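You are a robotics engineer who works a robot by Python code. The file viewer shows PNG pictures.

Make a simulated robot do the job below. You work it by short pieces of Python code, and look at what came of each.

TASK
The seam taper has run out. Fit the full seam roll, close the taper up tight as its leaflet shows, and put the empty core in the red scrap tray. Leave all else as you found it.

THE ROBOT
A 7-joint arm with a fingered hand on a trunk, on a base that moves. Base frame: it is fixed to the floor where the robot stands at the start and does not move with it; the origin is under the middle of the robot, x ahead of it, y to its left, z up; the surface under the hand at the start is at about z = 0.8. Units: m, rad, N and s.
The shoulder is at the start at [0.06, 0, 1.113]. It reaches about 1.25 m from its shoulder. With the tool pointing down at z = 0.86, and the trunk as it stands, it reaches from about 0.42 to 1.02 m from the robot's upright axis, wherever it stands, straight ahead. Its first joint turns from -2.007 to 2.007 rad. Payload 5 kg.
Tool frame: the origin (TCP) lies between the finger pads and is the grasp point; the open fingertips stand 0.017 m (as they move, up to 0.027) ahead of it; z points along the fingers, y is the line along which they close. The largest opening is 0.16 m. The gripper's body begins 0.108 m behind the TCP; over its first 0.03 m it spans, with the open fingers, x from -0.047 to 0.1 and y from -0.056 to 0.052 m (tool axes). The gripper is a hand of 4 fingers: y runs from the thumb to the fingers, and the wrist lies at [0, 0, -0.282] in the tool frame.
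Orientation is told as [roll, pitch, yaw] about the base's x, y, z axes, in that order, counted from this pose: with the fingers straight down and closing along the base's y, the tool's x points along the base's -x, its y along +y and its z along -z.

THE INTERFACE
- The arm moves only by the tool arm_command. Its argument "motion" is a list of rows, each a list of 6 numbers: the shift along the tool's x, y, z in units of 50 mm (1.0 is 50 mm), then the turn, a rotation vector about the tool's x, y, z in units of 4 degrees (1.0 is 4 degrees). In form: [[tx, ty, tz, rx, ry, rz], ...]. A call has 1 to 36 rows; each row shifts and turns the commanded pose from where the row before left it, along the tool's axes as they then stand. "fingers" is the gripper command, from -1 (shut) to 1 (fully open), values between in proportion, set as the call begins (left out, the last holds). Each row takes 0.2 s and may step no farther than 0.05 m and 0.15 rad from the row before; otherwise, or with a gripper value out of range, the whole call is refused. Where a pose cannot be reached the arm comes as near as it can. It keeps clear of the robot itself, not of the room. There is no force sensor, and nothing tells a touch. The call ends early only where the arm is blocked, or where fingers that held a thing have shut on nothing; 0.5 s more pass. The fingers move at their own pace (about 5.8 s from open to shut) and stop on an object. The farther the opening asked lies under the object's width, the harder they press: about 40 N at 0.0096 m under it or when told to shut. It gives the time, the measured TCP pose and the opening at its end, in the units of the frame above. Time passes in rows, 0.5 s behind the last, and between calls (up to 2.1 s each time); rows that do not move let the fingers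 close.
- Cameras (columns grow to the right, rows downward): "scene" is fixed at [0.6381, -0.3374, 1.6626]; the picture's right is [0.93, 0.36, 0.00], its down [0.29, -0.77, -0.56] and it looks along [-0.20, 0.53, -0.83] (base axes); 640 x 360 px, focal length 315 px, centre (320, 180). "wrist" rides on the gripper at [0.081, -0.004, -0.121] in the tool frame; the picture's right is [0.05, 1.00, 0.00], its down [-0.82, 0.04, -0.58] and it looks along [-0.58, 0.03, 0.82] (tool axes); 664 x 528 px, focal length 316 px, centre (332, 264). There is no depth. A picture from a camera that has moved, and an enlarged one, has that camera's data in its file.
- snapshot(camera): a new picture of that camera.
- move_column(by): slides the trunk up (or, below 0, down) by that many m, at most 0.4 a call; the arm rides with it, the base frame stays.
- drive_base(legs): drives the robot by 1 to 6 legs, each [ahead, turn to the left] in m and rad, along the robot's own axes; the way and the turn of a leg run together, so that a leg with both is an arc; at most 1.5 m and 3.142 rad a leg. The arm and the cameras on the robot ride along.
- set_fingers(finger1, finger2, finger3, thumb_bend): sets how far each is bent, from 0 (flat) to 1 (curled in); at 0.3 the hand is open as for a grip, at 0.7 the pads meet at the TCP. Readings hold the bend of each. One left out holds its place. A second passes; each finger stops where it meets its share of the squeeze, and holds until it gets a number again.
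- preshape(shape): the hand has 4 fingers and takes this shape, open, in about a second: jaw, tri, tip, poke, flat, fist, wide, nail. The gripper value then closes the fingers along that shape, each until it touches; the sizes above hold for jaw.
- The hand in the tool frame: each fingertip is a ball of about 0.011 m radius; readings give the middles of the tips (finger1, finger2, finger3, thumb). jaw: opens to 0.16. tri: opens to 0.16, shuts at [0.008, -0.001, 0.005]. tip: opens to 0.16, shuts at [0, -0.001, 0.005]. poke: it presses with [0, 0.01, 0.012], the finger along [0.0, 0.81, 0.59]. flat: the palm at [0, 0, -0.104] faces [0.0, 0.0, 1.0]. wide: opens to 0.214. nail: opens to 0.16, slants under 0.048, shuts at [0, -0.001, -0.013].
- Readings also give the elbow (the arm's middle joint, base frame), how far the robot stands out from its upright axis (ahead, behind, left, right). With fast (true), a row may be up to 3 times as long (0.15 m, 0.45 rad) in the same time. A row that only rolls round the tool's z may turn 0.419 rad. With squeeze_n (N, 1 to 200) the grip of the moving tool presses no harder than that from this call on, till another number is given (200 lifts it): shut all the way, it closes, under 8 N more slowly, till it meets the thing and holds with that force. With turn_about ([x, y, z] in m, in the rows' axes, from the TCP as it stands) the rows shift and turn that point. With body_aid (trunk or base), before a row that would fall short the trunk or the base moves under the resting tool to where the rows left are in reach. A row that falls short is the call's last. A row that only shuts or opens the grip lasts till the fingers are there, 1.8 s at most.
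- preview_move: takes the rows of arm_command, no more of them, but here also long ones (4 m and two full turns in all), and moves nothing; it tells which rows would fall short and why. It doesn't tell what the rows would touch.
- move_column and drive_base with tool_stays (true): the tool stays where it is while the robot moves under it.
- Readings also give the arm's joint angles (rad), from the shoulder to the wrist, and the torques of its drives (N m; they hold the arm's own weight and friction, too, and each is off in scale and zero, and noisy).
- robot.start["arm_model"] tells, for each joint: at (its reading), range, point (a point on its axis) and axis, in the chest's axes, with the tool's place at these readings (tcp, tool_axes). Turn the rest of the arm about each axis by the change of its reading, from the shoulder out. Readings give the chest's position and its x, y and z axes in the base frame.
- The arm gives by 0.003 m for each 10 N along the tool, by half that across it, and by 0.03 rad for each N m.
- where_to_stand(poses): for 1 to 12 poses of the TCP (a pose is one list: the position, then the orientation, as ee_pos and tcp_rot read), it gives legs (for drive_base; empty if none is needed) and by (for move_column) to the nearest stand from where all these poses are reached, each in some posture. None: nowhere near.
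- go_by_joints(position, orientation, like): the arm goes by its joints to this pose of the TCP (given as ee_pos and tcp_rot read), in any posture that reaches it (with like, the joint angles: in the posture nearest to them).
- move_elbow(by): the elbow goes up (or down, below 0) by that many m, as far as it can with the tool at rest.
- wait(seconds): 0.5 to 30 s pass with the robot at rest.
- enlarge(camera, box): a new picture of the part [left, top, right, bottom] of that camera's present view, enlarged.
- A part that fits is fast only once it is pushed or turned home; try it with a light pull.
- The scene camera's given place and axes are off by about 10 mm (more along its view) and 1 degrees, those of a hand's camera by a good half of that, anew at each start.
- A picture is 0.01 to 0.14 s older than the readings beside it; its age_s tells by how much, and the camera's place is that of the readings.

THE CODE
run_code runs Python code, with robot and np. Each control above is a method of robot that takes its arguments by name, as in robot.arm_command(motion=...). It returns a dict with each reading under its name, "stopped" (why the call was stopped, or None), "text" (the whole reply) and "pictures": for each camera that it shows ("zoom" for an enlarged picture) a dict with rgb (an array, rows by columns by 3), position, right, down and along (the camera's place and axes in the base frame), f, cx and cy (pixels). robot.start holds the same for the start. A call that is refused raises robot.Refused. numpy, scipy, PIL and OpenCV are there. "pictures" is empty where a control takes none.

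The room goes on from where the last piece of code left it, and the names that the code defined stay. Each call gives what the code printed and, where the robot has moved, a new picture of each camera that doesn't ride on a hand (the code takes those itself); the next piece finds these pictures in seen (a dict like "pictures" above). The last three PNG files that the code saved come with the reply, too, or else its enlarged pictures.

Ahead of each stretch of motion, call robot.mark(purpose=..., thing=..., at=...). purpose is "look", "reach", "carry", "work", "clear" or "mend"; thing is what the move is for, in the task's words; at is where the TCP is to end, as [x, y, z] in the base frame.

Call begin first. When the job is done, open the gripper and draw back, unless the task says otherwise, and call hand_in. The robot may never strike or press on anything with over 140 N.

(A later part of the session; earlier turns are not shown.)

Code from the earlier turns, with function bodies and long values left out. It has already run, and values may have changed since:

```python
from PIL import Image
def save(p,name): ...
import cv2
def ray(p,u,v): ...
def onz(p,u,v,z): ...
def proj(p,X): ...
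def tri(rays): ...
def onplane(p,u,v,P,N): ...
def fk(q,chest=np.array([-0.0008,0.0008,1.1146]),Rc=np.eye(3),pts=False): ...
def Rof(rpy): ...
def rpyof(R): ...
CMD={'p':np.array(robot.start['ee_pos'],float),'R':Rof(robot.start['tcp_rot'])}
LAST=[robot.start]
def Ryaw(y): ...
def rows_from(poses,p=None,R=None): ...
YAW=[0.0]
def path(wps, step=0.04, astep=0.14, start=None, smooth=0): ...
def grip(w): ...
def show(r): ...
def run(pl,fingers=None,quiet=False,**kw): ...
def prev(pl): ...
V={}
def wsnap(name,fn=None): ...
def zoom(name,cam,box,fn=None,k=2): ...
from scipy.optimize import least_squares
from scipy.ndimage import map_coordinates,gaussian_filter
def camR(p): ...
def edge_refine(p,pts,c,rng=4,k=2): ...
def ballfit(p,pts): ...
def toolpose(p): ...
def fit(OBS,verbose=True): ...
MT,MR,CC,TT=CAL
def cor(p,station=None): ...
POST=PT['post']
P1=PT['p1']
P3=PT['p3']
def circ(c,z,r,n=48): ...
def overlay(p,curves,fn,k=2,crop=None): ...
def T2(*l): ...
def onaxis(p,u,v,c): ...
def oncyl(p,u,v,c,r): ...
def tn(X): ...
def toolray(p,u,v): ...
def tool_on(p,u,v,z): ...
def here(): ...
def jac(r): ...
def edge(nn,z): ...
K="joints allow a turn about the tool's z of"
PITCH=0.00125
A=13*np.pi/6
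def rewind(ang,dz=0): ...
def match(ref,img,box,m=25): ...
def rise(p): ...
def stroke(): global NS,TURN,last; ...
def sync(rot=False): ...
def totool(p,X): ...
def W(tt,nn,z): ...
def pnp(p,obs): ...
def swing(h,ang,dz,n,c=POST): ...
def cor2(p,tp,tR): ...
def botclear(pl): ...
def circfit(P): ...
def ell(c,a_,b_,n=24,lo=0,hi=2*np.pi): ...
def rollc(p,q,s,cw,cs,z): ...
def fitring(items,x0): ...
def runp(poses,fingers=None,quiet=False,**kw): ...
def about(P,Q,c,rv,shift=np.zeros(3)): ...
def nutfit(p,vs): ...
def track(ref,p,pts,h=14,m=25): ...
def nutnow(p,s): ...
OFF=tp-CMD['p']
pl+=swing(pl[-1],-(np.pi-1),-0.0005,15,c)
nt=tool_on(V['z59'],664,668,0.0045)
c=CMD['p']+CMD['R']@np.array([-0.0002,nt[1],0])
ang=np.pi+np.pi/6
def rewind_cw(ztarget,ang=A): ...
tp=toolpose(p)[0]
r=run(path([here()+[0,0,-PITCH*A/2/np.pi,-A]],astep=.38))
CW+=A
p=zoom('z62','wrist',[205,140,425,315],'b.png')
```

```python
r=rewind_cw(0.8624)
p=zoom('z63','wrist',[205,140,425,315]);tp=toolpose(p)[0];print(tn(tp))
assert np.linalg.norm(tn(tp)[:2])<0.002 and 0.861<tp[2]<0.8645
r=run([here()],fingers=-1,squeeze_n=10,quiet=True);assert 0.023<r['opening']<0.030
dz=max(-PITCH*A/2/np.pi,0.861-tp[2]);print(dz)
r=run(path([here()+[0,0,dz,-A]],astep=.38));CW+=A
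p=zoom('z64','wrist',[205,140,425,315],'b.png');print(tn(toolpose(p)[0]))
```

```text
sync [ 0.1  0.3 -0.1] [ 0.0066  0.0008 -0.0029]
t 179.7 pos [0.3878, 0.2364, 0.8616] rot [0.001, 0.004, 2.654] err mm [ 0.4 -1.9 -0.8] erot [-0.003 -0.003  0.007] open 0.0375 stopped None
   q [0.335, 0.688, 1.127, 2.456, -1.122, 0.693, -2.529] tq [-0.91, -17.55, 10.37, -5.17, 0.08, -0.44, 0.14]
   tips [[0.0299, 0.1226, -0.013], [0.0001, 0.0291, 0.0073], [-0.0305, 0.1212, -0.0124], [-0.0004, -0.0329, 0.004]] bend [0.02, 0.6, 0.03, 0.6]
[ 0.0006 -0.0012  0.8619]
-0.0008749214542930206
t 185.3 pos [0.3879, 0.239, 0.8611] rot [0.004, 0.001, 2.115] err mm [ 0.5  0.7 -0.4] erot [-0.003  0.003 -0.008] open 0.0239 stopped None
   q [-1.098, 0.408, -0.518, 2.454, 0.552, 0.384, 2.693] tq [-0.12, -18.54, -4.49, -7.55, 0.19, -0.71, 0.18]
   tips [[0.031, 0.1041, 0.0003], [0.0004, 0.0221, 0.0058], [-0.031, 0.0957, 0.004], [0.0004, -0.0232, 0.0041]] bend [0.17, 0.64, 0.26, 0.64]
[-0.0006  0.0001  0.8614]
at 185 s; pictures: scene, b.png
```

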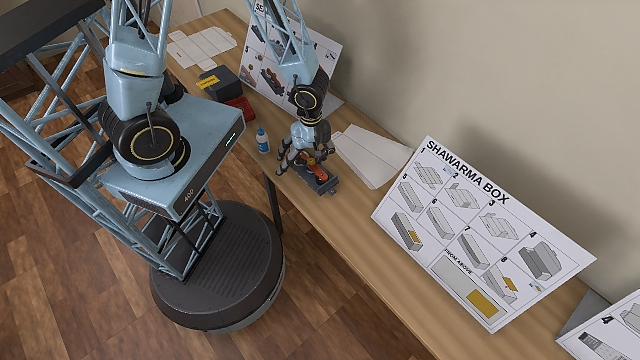

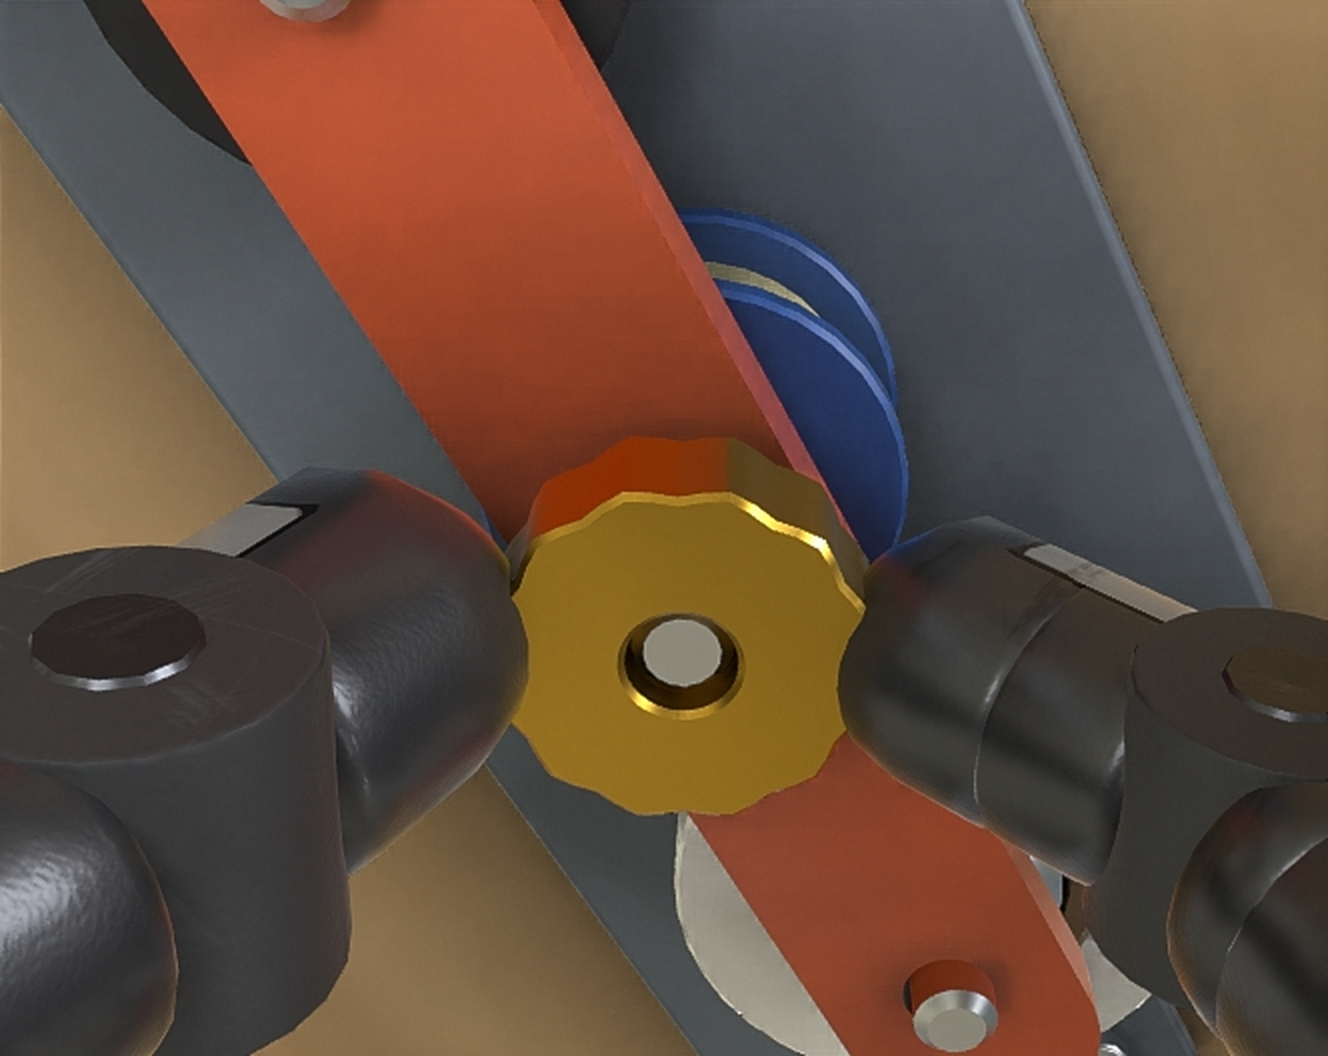

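```python
r=rewind_cw(0.8616,11*np.pi/6)
p=zoom('z65','wrist',[205,140,425,315],'a.png');tp=toolpose(p)[0];print(tn(tp),YAW)
assert np.linalg.norm(tn(tp)[:2])<0.002 and 0.8602<tp[2]<0.863
r=run([here()],fingers=-1,squeeze_n=10,quiet=True);assert 0.023<r['opening']<0.030
ang=4.3
r=run(path([here()+[0,0,-0.0004,-ang]],astep=.36));CW+=ang
p=zoom('z66','wrist',[205,140,425,315],'b.png');print(tn(toolpose(p)[0]),CW/2/np.pi)
```

```text
sync [ 0.2 -0.4  0.5] [-0.0021  0.0009 -0.0014]
t 190.4 pos [0.3879, 0.2385, 0.8623] rot [-0.001, 0.005, 1.608] err mm [0.5 0.2 0.7] erot [-0.005 -0.001  0.009] open 0.0397 stopped None
   q [0.176, 0.543, 0.92, 2.454, -0.942, 0.538, -1.642] tq [-0.37, -16.45, 7.13, -5.93, 0.15, -0.42, 0.19]
   tips [[0.03, 0.122, -0.0126], [0.0, 0.0297, 0.0062], [-0.0296, 0.1223, -0.0118], [-0.0008, -0.0319, 0.0042]] bend [0.03, 0.6, 0.03, 0.6]
[-0.0006 -0.0001  0.8623] [np.float64(1.599342186471044)]
t 194.8 pos [0.3886, 0.2389, 0.8612] rot [-0.004, 0.004, -2.707] err mm [ 1.2  0.6 -0. ] erot [ 0.005 -0.002 -0.006] open 0.0244 stopped None
   q [-0.756, 0.363, -0.145, 2.457, 0.175, 0.325, 1.592] tq [-1.32, -19.39, -0.88, -7.52, 0.21, -0.82, 0.15]
   tips [[0.0301, 0.0935, 0.0043], [0.0001, 0.0219, 0.0059], [-0.0307, 0.103, 0.0023], [-0.0001, -0.0231, 0.004]] bend [0.27, 0.64, 0.18, 0.64]
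[0.0002 0.0006 0.8613] 3.9343662552951497
at 195 s; pictures: scene, a.png, b.png
```

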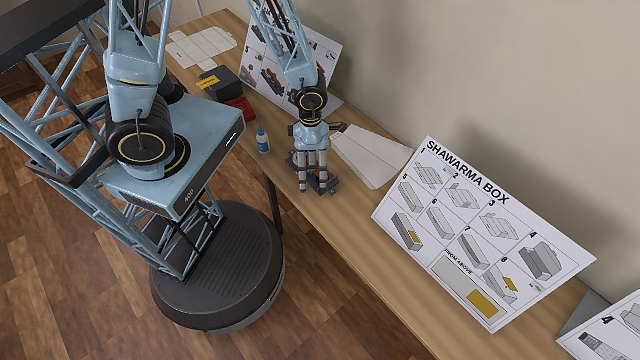

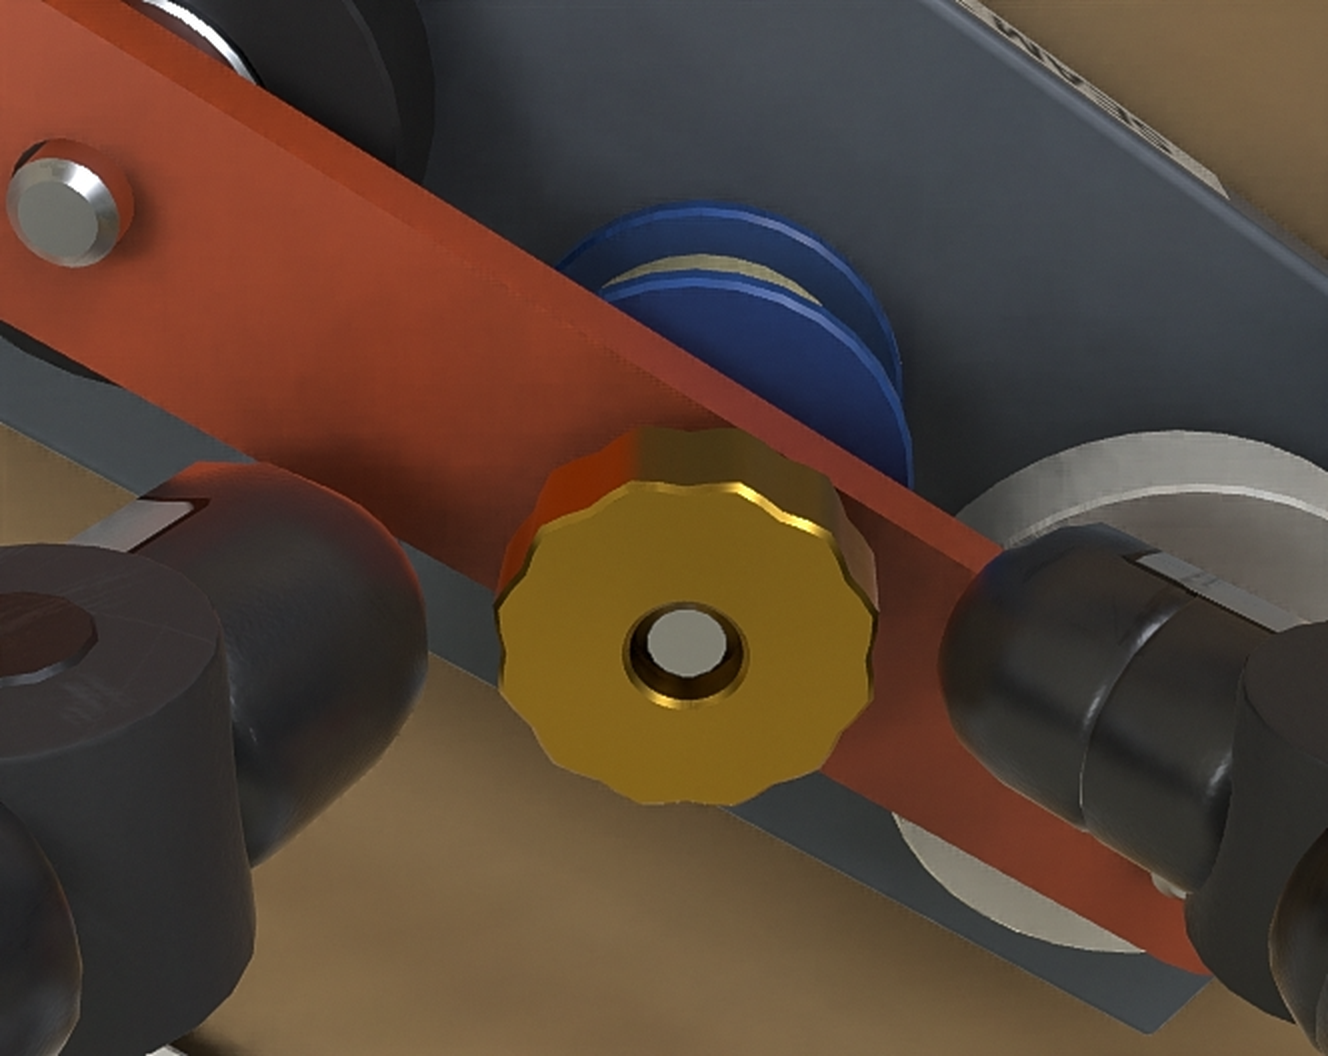

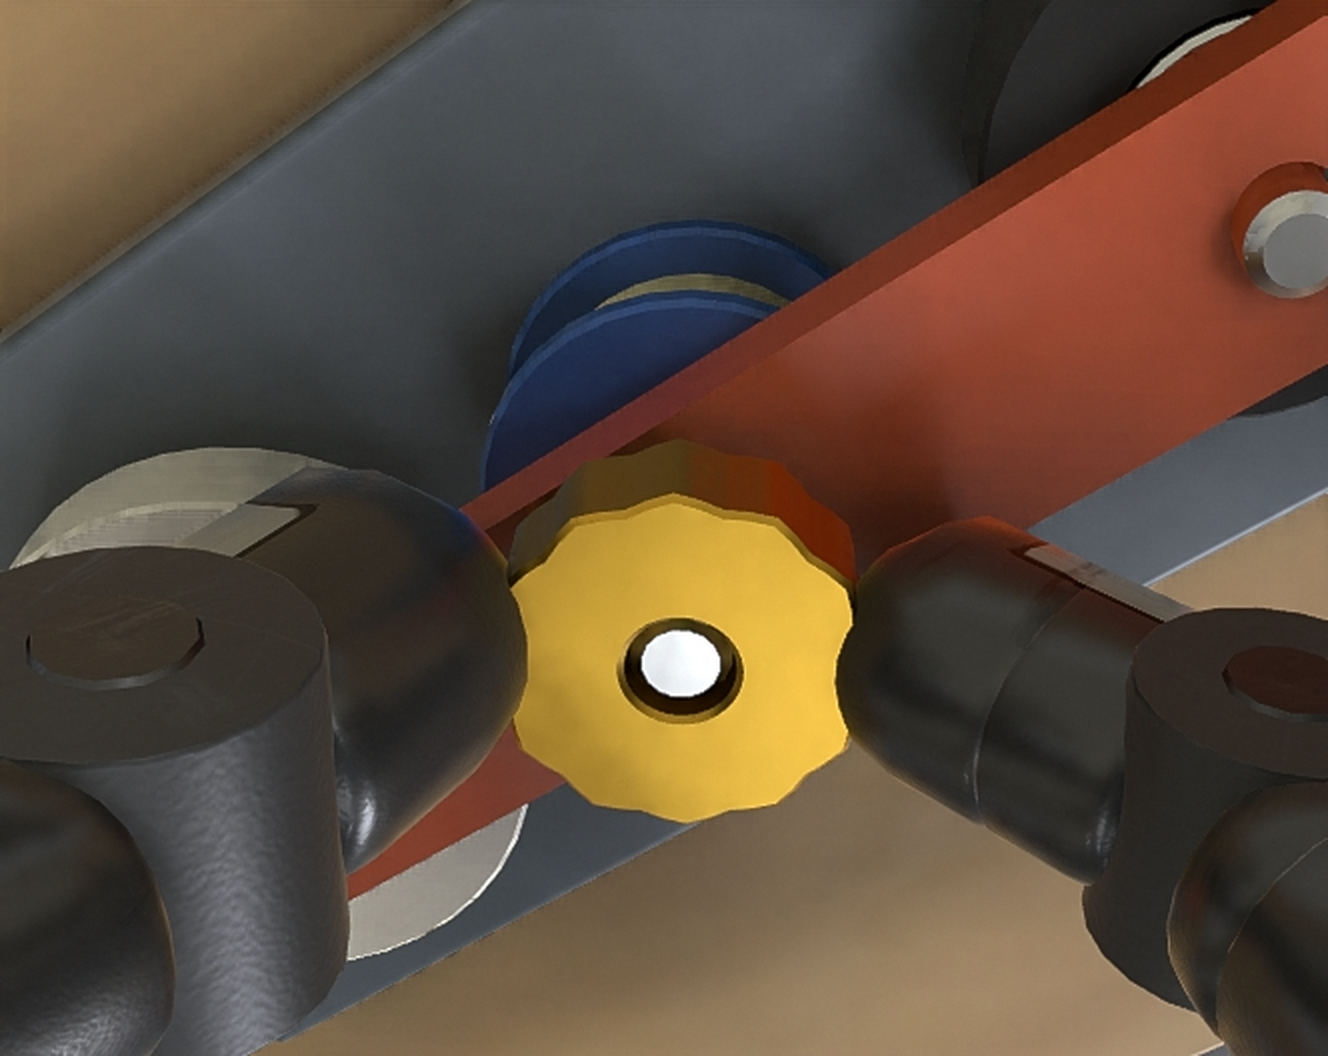

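```python
def nutphase(p,c0=(680,668),z=0.0045):
    # lobe phase in the tool frame, from the far rim (gold against orange/grey)
    c=tool_on(p,*c0,z);im=gaussian_filter(p['rgb'].astype(float),(.7,.7,0));g=(im[...,1]-im[...,2])/(im[...,0]+20)
    th=np.radians(np.arange(122,238,1.));rs=np.arange(.0115,.0175,.00005);R_=[]
    for a_ in th:
        X=c+np.c_[rs*np.cos(a_),rs*np.sin(a_),0*rs];d=(X-MT)@MR;uv=d[:,:2]/d[:,2:]*p['f']+[p['cx'],p['cy']]-.5
        v=map_coordinates(g,[uv[:,1],uv[:,0]],order=3);R_.append(rs[np.argmin(np.gradient(v))])
    R_=np.array(R_);M=np.c_[np.ones_like(th),np.cos(th),np.sin(th),np.cos(12*th),np.sin(12*th)];co=np.linalg.lstsq(M,R_,rcond=None)[0]
    pt=np.arctan2(co[4],co[3])/12;yaw=rpyof(toolpose(p)[1])[2];w=(yaw-pt+np.pi/12)%(np.pi/6)-np.pi/12
    return round(pt,3),round(w,3),round(np.hypot(*co[3:])*1000,2),round(np.std(R_-M@co)*1000,2)
for k in('z4','z5','z64','z65','z66'):print(k,nutphase(V[k]))
for i in range(2):
    r=run([here()+[0,0,0,-.1],here()+[0,0,0,-.2]]);CW+=.2
    p=zoom('t%d'%i,'wrist',[205,140,425,315],'ab'[i]+'.png');print(nutphase(p))
    if abs(r['joint torques'][6]-.11)>.3:break
```

```text
z4 (np.float64(-0.262), np.float64(-0.227), np.float64(0.35), np.float64(0.07))
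z5 (np.float64(-0.259), np.float64(-0.229), np.float64(0.37), np.float64(0.09))
z64 (np.float64(0.195), np.float64(-0.175), np.float64(0.39), np.float64(0.09))
z65 (np.float64(0.204), np.float64(-0.166), np.float64(0.28), np.float64(0.16))
z66 (np.float64(-0.062), np.float64(-0.026), np.float64(0.34), np.float64(0.05))
t 195.7 pos [0.3885, 0.2392, 0.8613] rot [-0.005, -0.002, -2.903] err mm [1.1 0.9 0.1] erot [ 0.004  0.003 -0.002] open 0.0245 stopped None
   q [-0.805, 0.367, -0.195, 2.454, 0.229, 0.333, 1.737] tq [-1.28, -18.27, -0.44, -6.17, 0.12, -0.51, 0.12]
   tips [[0.0298, 0.0955, 0.0033], [0.0001, 0.0219, 0.0059], [-0.0299, 0.1072, -0.0011], [0.0006, -0.0238, 0.004]] bend [0.26, 0.64, 0.16, 0.64]
(np.float64(-0.158), np.float64(-0.126), np.float64(0.33), np.float64(0.07))
t 196.6 pos [0.3886, 0.239, 0.8609] rot [-0.003, -0.001, -3.103] err mm [ 1.2  0.7 -0.3] erot [ 0.003  0.001 -0.002] open 0.0258 stopped None
   q [-0.855, 0.372, -0.251, 2.456, 0.284, 0.337, 1.883] tq [-1.4, -18.38, -0.88, -6.43, 0.22, -0.57, 0.12]
   tips [[0.029, 0.0997, 0.0019], [0.0009, 0.0226, 0.0058], [-0.0305, 0.0998, 0.0014], [0.0006, -0.0238, 0.004]] bend [0.23, 0.64, 0.23, 0.63]
(np.float64(-0.159), np.float64(0.198), np.float64(0.37), np.float64(0.1))
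at 197 s; pictures: scene, a.png, b.png
```

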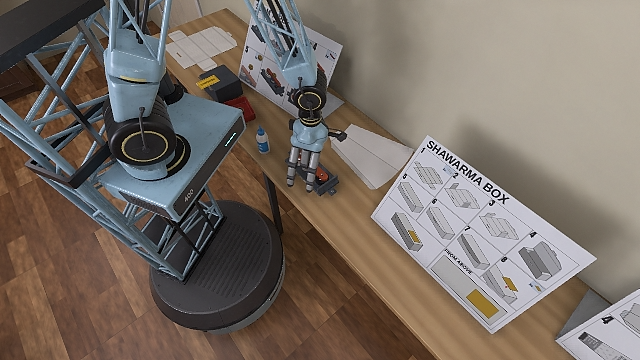

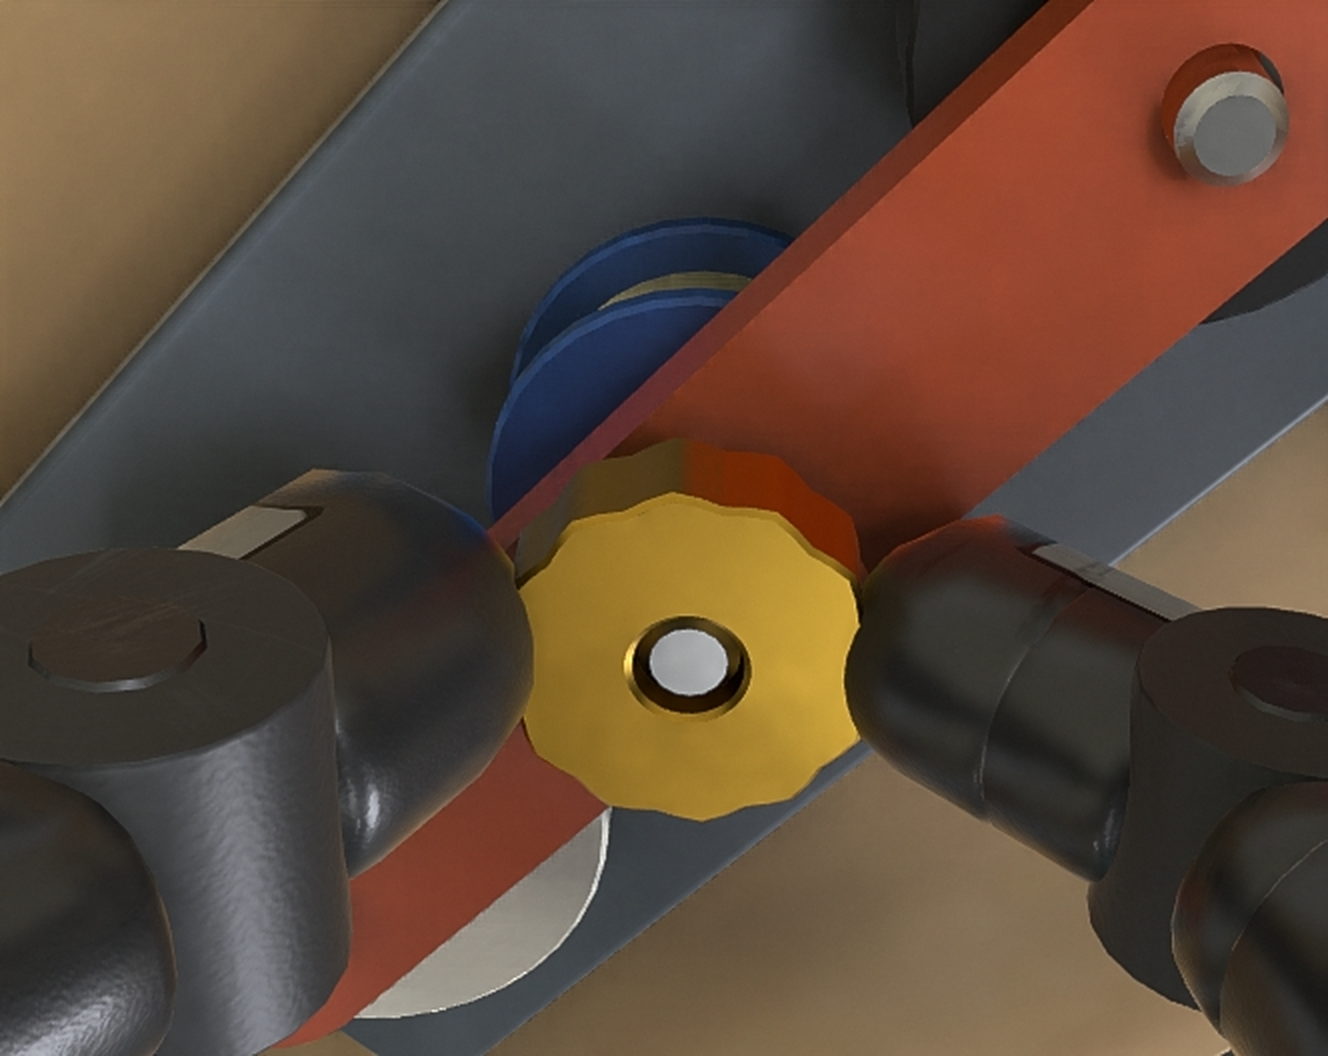

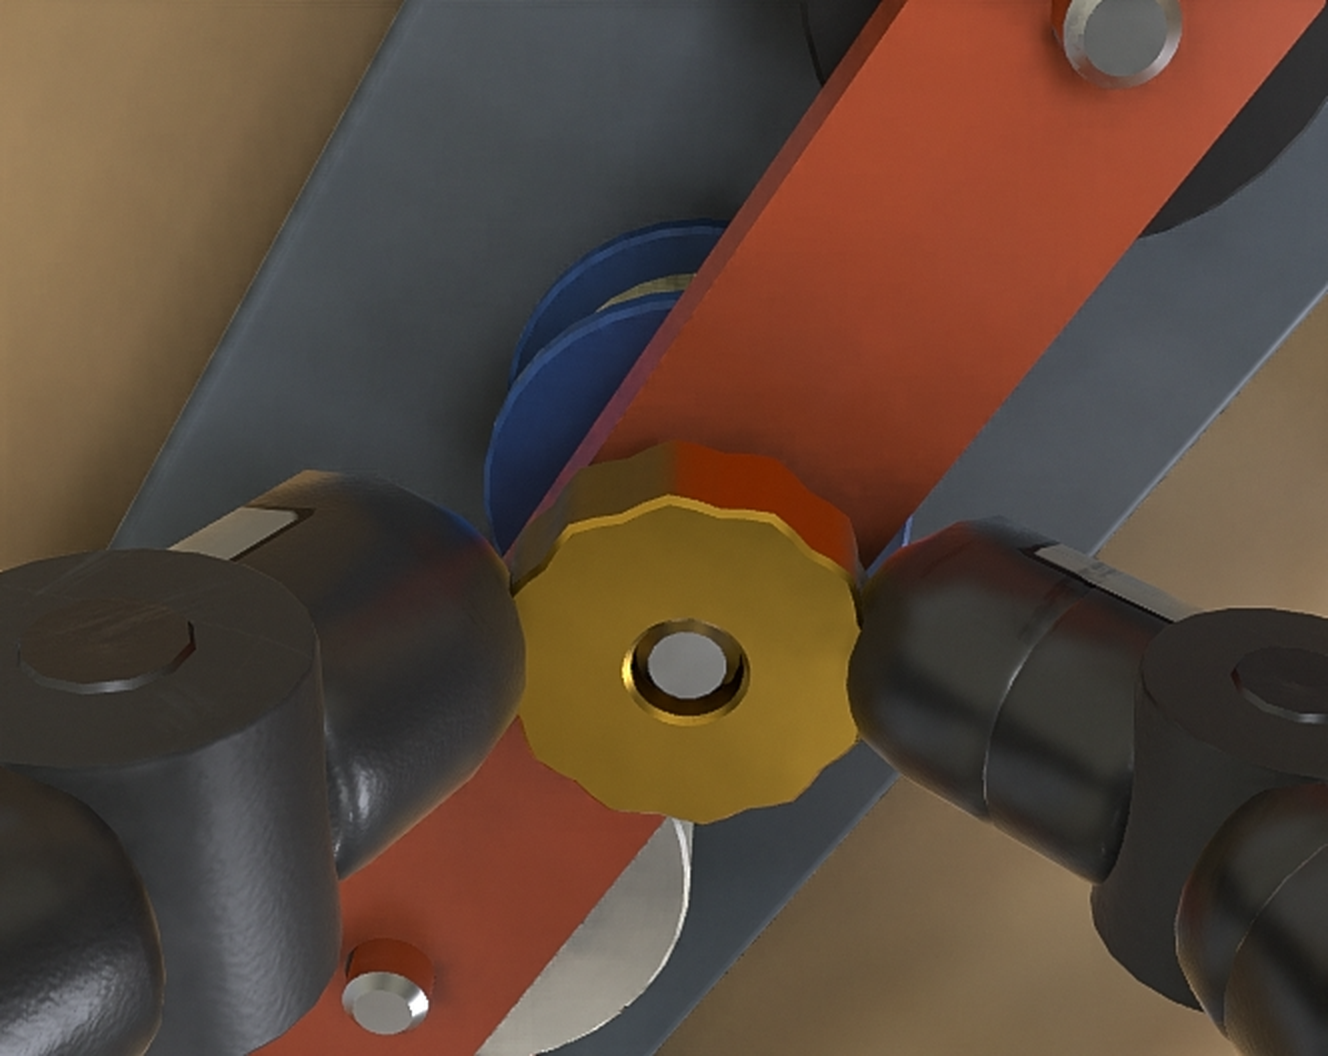

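```python
lastph=nutphase(V['t1'])[0]
for i in range(2,6):
    r=run([here()+[0,0,0,-.1],here()+[0,0,-.0001,-.2]]);CW+=.2
    p=zoom('t%d'%i,'wrist',[205,140,425,315],'a.png');x=nutphase(p);slip=(x[0]-lastph+np.pi/12+.1)%(np.pi/6)-np.pi/12-.1;lastph=x[0];print(x,'slip',slip)
    if abs(r['joint torques'][6]-.11)>.2 or abs(slip)>.12:break
print(YAW,CW/2/np.pi)
```

```text
t 197.5 pos [0.3886, 0.2387, 0.861] rot [-0.003, 0.0, 2.98] err mm [ 1.2  0.4 -0.1] erot [ 0.003 -0.    -0.003] open 0.0243 stopped None
   q [-0.904, 0.375, -0.305, 2.456, 0.34, 0.342, 2.03] tq [-1.43, -18.31, -2.2, -5.82, 0.28, -0.29, 0.19]
   tips [[0.0301, 0.0947, 0.0041], [0.0001, 0.0229, 0.0056], [-0.0299, 0.0938, 0.0047], [0.0006, -0.0238, 0.004]] bend [0.27, 0.64, 0.27, 0.64]
(np.float64(-0.151), np.float64(-0.011), np.float64(0.35), np.float64(0.09)) slip 0.008000000000000035
t 198.4 pos [0.3882, 0.2389, 0.8611] rot [-0.003, 0.001, 2.784] err mm [0.8 0.6 0.1] erot [ 0.002 -0.002  0.001] open 0.0245 stopped None
   q [-0.953, 0.382, -0.358, 2.456, 0.394, 0.347, 2.175] tq [-1.66, -17.84, -2.16, -5.93, 0.17, -0.38, 0.18]
   tips [[0.0294, 0.0958, 0.0029], [0.0003, 0.0221, 0.0063], [-0.0302, 0.0961, 0.0034], [0.0006, -0.0238, 0.004]] bend [0.26, 0.64, 0.26, 0.64]
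(np.float64(-0.18), np.float64(-0.177), np.float64(0.35), np.float64(0.08)) slip -0.028999999999999998
t 199.3 pos [0.3869, 0.2381, 0.8604] rot [-0.002, -0.001, 2.582] err mm [-0.5 -0.2 -0.5] erot [ 0.002 -0.    -0.001] open 0.025 stopped None
   q [-1.0, 0.389, -0.41, 2.456, 0.45, 0.356, 2.323] tq [-1.18, -18.26, -2.9, -6.68, 0.11, -0.76, 0.15]
   tips [[0.0296, 0.0972, 0.0038], [-0.0005, 0.0216, 0.0062], [-0.0303, 0.0983, 0.0028], [0.0006, -0.0238, 0.004]] bend [0.24, 0.64, 0.24, 0.63]
(np.float64(-0.194), np.float64(0.158), np.float64(0.36), np.float64(0.08)) slip -0.013999999999999985
t 200.2 pos [0.3866, 0.2379, 0.8604] rot [-0.003, 0.0, 2.383] err mm [-0.8 -0.4 -0.4] erot [ 0.002 -0.002  0.   ] open 0.0251 stopped None
   q [-1.049, 0.396, -0.464, 2.457, 0.504, 0.365, 2.471] tq [-1.09, -17.76, -3.0, -6.03, 0.18, -0.18, 0.11]
   tips [[0.0296, 0.0972, 0.0038], [-0.0005, 0.0216, 0.0062], [-0.0303, 0.0983, 0.0028], [-0.0007, -0.0247, 0.0028]] bend [0.24, 0.64, 0.24, 0.63]
(np.float64(-0.181), np.float64(-0.054), np.float64(0.34), np.float64(0.14)) slip 0.01300000000000004
[np.float64(-3.900657813528957)] 4.125352187005424
at 200 s; pictures: scene, a.png
```

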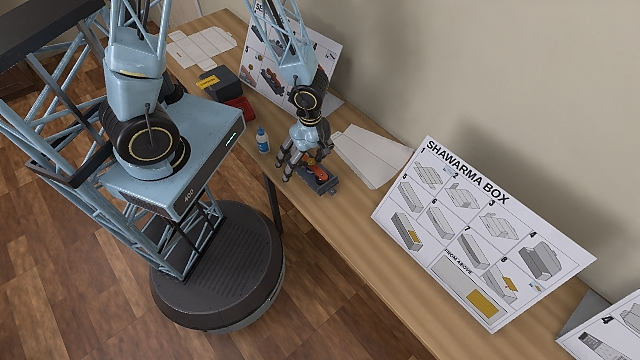

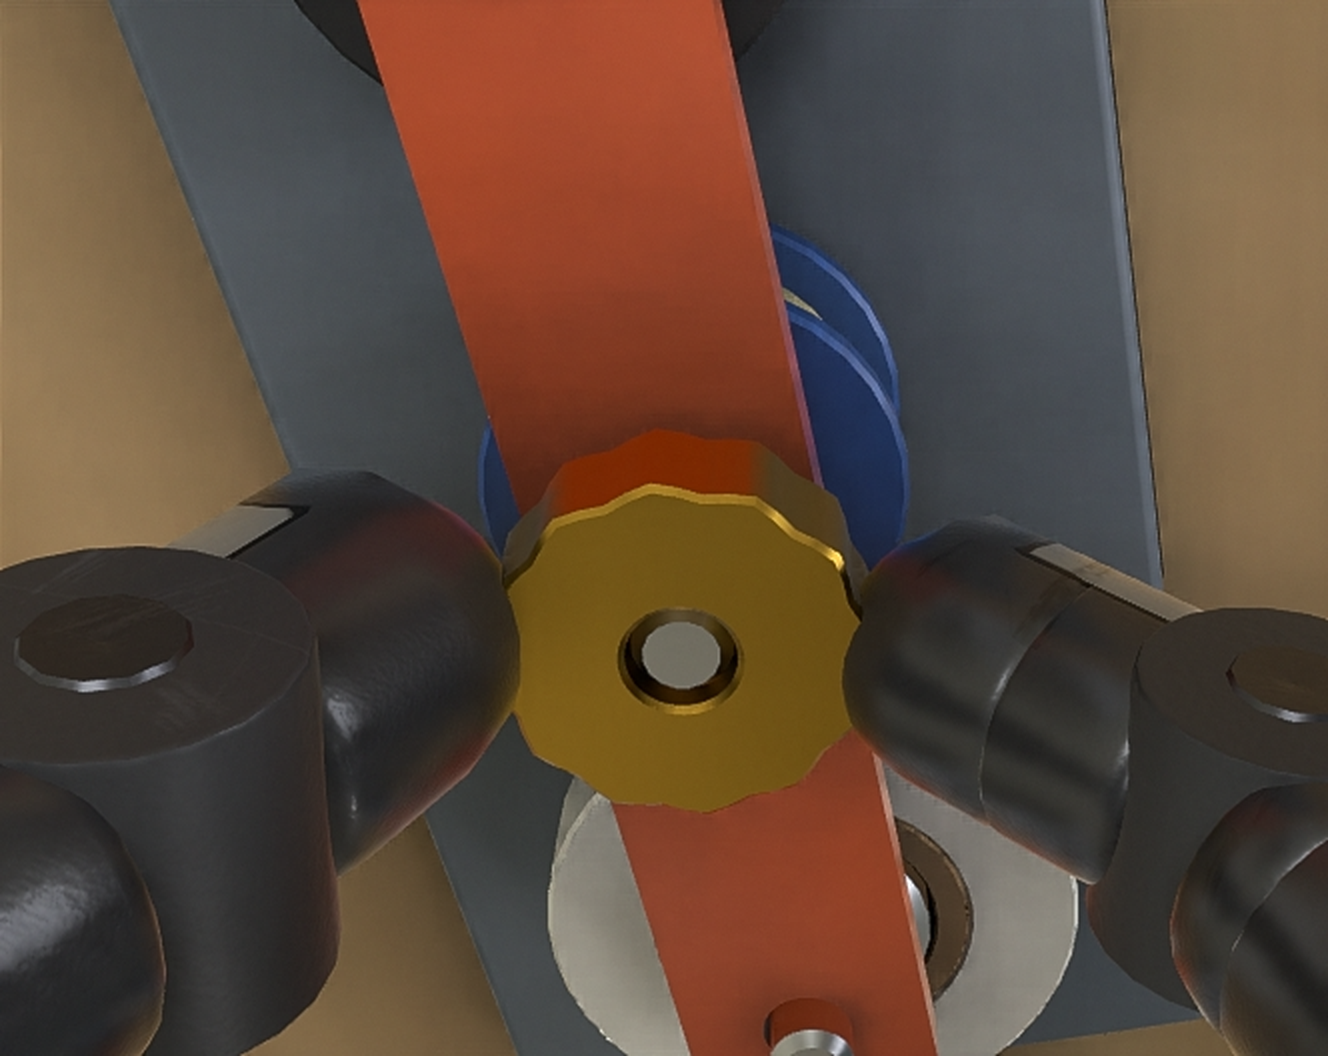

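```python
def nuth(p,cp,ch):
    cp=np.array(cp,float);ch=np.array(ch,float)
    for _ in range(2):
        E=edge_refine(p,ell(cp,40,33.5,48),cp,rng=2.5);(u,v),ax,_a=cv2.fitEllipse((E*2).astype(np.float32));cp=np.array([u,v])
    # outer outline of the top face, near and far rim
    c=tool_on(p,*ch,0.0045);im=gaussian_filter(p['rgb'].astype(float),(.7,.7,0));g=(im[...,1]-im[...,2])/(im[...,0]+20)
    E=edge_refine(p,np.r_[ell(ch,62,52,30,np.pi*1.0,np.pi*2.0)],ch,rng=2)
    P=np.array([tool_on(p,2*a_,2*b_,.0045) for a_,b_ in E]);pc=tool_on(p,*cp,.0045)
    so=least_squares(lambda x:(np.linalg.norm(P[:,:2]-x,axis=1)-.0048)*1e3,c[:2],x_scale=1e-3,loss='soft_l1',f_scale=.05)
    th=np.radians(np.arange(135,225,1.));rs=np.arange(.0115,.0175,.00002);R_=[]
    for a_ in th:
        X=pc+np.c_[rs*np.cos(a_),rs*np.sin(a_),0*rs];d=(X-MT)@MR;uv=d[:,:2]/d[:,2:]*p['f']+[p['cx'],p['cy']]-.5
        R_.append(rs[np.argmin(np.gradient(map_coordinates(g,[uv[:,1],uv[:,0]],order=3)))])
    return np.round(cp,1),round((pc[0]-so.x[0])*1000/.635,2),round(np.mean(R_)*1000/.635/.9,2)
for k,cp,ch in[('z4',(680,667),(680,674)),('z5',(680,674),(680,680)),('z8',(680,655),(679,664)),('z10',(672,643),(671,658)),('z64',(682,652),(681,665)),('z66',(680,663),(680,670)),('t0',(688,662),(687,668)),('t1',(687,665),(685,671)),('t5',(681,655),(680,661))]:print(k,nuth(V[k],cp,ch))
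Image.fromarray(np.hstack([V['z4']['rgb'][237:437,240:440],V['t5']['rgb'][231:431,240:440]])).resize((1600,800),Image.LANCZOS).save('a.png')
print(LAST[0].get(K))
```

```text
z4 (array([680.8, 668.2]), np.float64(1.04), np.float64(25.46))
z5 (array([680.2, 674.3]), np.float64(1.2), np.float64(25.57))
z8 (array([679.9, 655.7]), np.float64(1.39), np.float64(25.87))
z10 (array([672.5, 643.4]), np.float64(2.9), np.float64(26.48))
z64 (array([682.3, 652.7]), np.float64(2.2), np.float64(26.73))
z66 (array([680.9, 663.8]), np.float64(1.28), np.float64(25.93))
t0 (array([688.6, 662.4]), np.float64(1.22), np.float64(25.76))
t1 (array([687.3, 665.4]), np.float64(1.22), np.float64(25.68))
t5 (array([681.4, 655.2]), np.float64(1.21), np.float64(25.29))
[1.222, -6.283]
at 200 s; pictures: a.png
```

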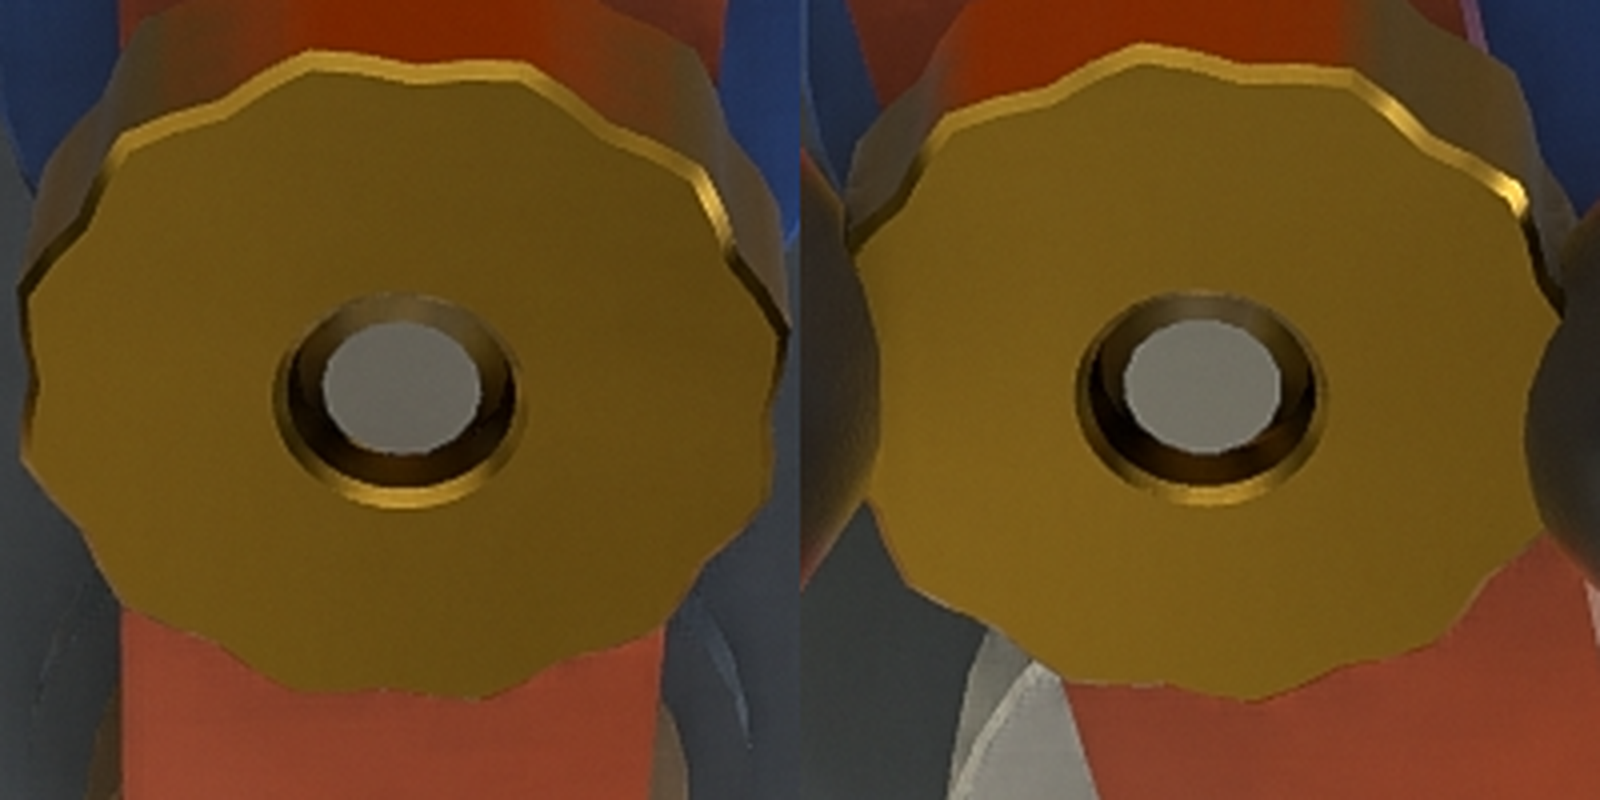

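```python
for i in range(6,10):
    r=run([here()+[0,0,0,-.1],here()+[0,0,0,-.2]]);CW+=.2
    p=zoom('t%d'%i,'wrist',[205,140,425,315],'a.png');x=nutphase(p);slip=(x[0]-lastph+np.pi/12+.1)%(np.pi/6)-np.pi/12-.1;lastph=x[0];print(x,'slip',slip)
    if abs(r['joint torques'][6]-.11)>.2 or abs(slip)>.12 or 'out of reach' in r['text']:break
print(YAW,CW/2/np.pi,r.get(K))
```

```text
t 201.0 pos [0.3867, 0.2379, 0.8603] rot [-0.002, 0.003, 2.182] err mm [-0.7 -0.4 -0.5] erot [-0.001 -0.003 -0.001] open 0.0251 stopped None
   q [-1.096, 0.407, -0.517, 2.457, 0.559, 0.375, 2.62] tq [-0.64, -17.42, -3.79, -6.26, 0.27, -0.4, 0.12]
   tips [[0.0297, 0.1011, 0.0008], [-0.0005, 0.0216, 0.0062], [-0.0302, 0.1017, 0.0014], [-0.0007, -0.0247, 0.0028]] bend [0.22, 0.64, 0.21, 0.63]
(np.float64(-0.214), np.float64(-0.222), np.float64(0.33), np.float64(0.12)) slip -0.033
t 201.8 pos [0.3864, 0.2382, 0.8605] rot [-0.001, -0.001, 1.983] err mm [-1.  -0.1 -0.3] erot [ 0.001 -0.001  0.   ] open 0.0251 stopped None
   q [-1.143, 0.417, -0.569, 2.457, 0.611, 0.391, 2.772] tq [-1.17, -17.02, -4.69, -6.1, 0.15, -0.5, 0.17]
   tips [[0.0296, 0.0995, 0.0031], [0.0, 0.0219, 0.0073], [-0.0298, 0.1002, 0.0017], [-0.0007, -0.0247, 0.0028]] bend [0.22, 0.64, 0.22, 0.63]
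(np.float64(-0.238), np.float64(0.127), np.float64(0.33), np.float64(0.15)) slip -0.023999999999999994
t 202.7 pos [0.3872, 0.2382, 0.8603] rot [0.002, 0.001, 1.785] err mm [-0.2 -0.1 -0.5] erot [-0.001  0.002  0.002] open 0.0259 stopped None
   q [-1.269, 0.459, -0.716, 2.454, 0.752, 0.44, 2.833] tq [-0.37, -17.09, -6.37, -7.25, 0.15, -1.19, 0.18]
   tips [[0.0299, 0.0981, 0.0027], [0.0002, 0.0229, 0.0059], [-0.0298, 0.0976, 0.0031], [-0.0007, -0.0247, 0.0028]] bend [0.24, 0.64, 0.24, 0.63]
(np.float64(0.181), np.float64(0.033), np.float64(0.34), np.float64(0.15)) slip -0.10459877559829886
t 203.6 pos [0.3867, 0.2381, 0.8604] rot [0.001, 0.0, 1.581] err mm [-0.7 -0.2 -0.4] erot [-0.     0.001 -0.002] open 0.0245 stopped None
   q [-1.396, 0.52, -0.869, 2.454, 0.897, 0.51, 2.899] tq [-1.08, -17.09, -8.18, -6.1, 0.19, -0.93, 0.34]
   tips [[0.03, 0.0947, 0.0042], [0.0003, 0.0216, 0.0057], [-0.03, 0.0947, 0.0043], [0.0001, -0.0242, 0.0033]] bend [0.26, 0.64, 0.26, 0.63]
(np.float64(0.176), np.float64(-0.165), np.float64(0.32), np.float64(0.14)) slip -0.004999999999999977
[np.float64(-4.700657813528958)] 4.25267614147894 [0.349, -6.283]
at 204 s; pictures: scene, a.png
```

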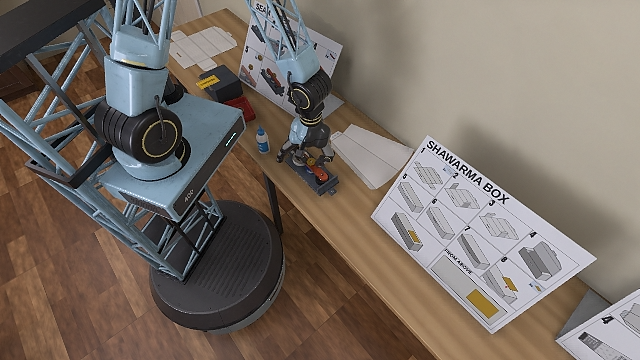

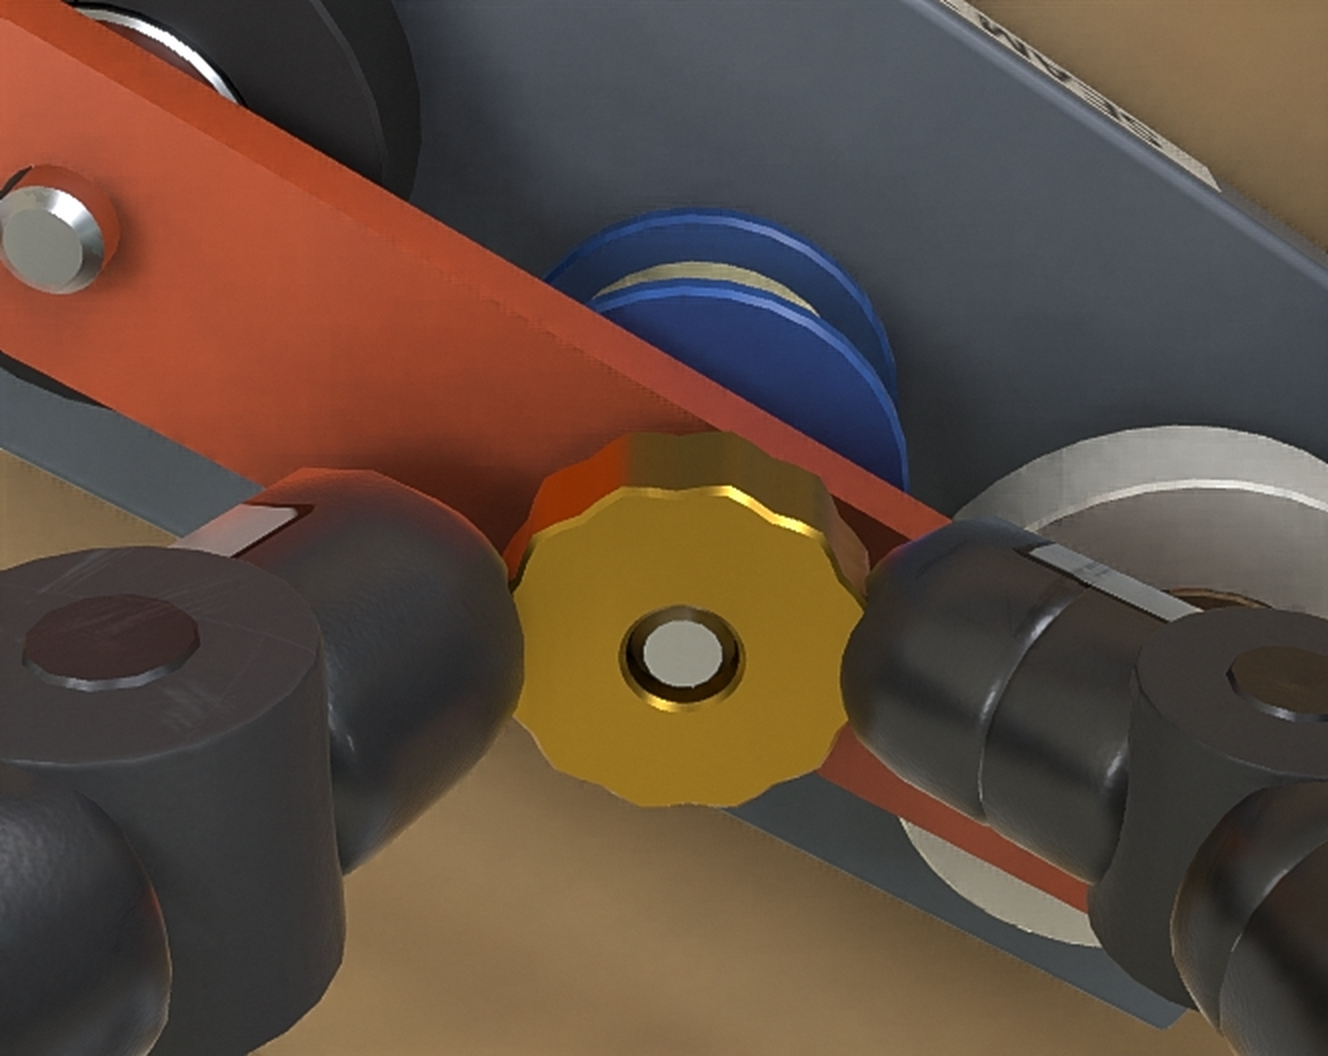

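```python
print(nuth(V['t9'],(682,653),(682,658)))
robot.mark(purpose='work',thing='thumb nut: tighten',at=[POST[0],POST[1],0.8585])
r=run([here()],fingers=grip(0.039),quiet=True);assert r['opening']>0.034
sync()
y1=YAW[0]+np.pi/2+0.085
r=run(path([[POST[0],POST[1],0.8607,YAW[0]+.6],[POST[0],POST[1],0.8586,y1]]))
p=zoom('t10','wrist',[205,140,425,315],'a.png');print(tn(toolpose(p)[0]),nutphase(p))
```

```text
(array([682.8, 653.8]), np.float64(0.98), np.float64(25.21))
sync [-0.9  0.  -0.4] [ 0.0006  0.0013 -0.0032]
t 208.0 pos [0.388, 0.2402, 0.8578] rot [-0.003, -0.003, -3.041] err mm [ 0.6  1.9 -0.8] erot [0.003 0.003 0.004] open 0.04 stopped None
   q [-1.077, 0.41, -0.499, 2.452, 0.559, 0.379, 1.557] tq [-0.4, -18.45, -5.14, -6.01, 0.14, -0.41, 0.12]
   tips [[0.0298, 0.1207, -0.0105], [0.0, 0.0294, 0.0067], [-0.0298, 0.1242, -0.016], [0.0007, -0.0308, 0.0041]] bend [0.04, 0.6, 0.02, 0.6]
[-0.0001  0.0013  0.8586] (np.float64(0.227), np.float64(-0.126), np.float64(0.23), np.float64(0.18))
at 208 s; pictures: scene, a.png
```

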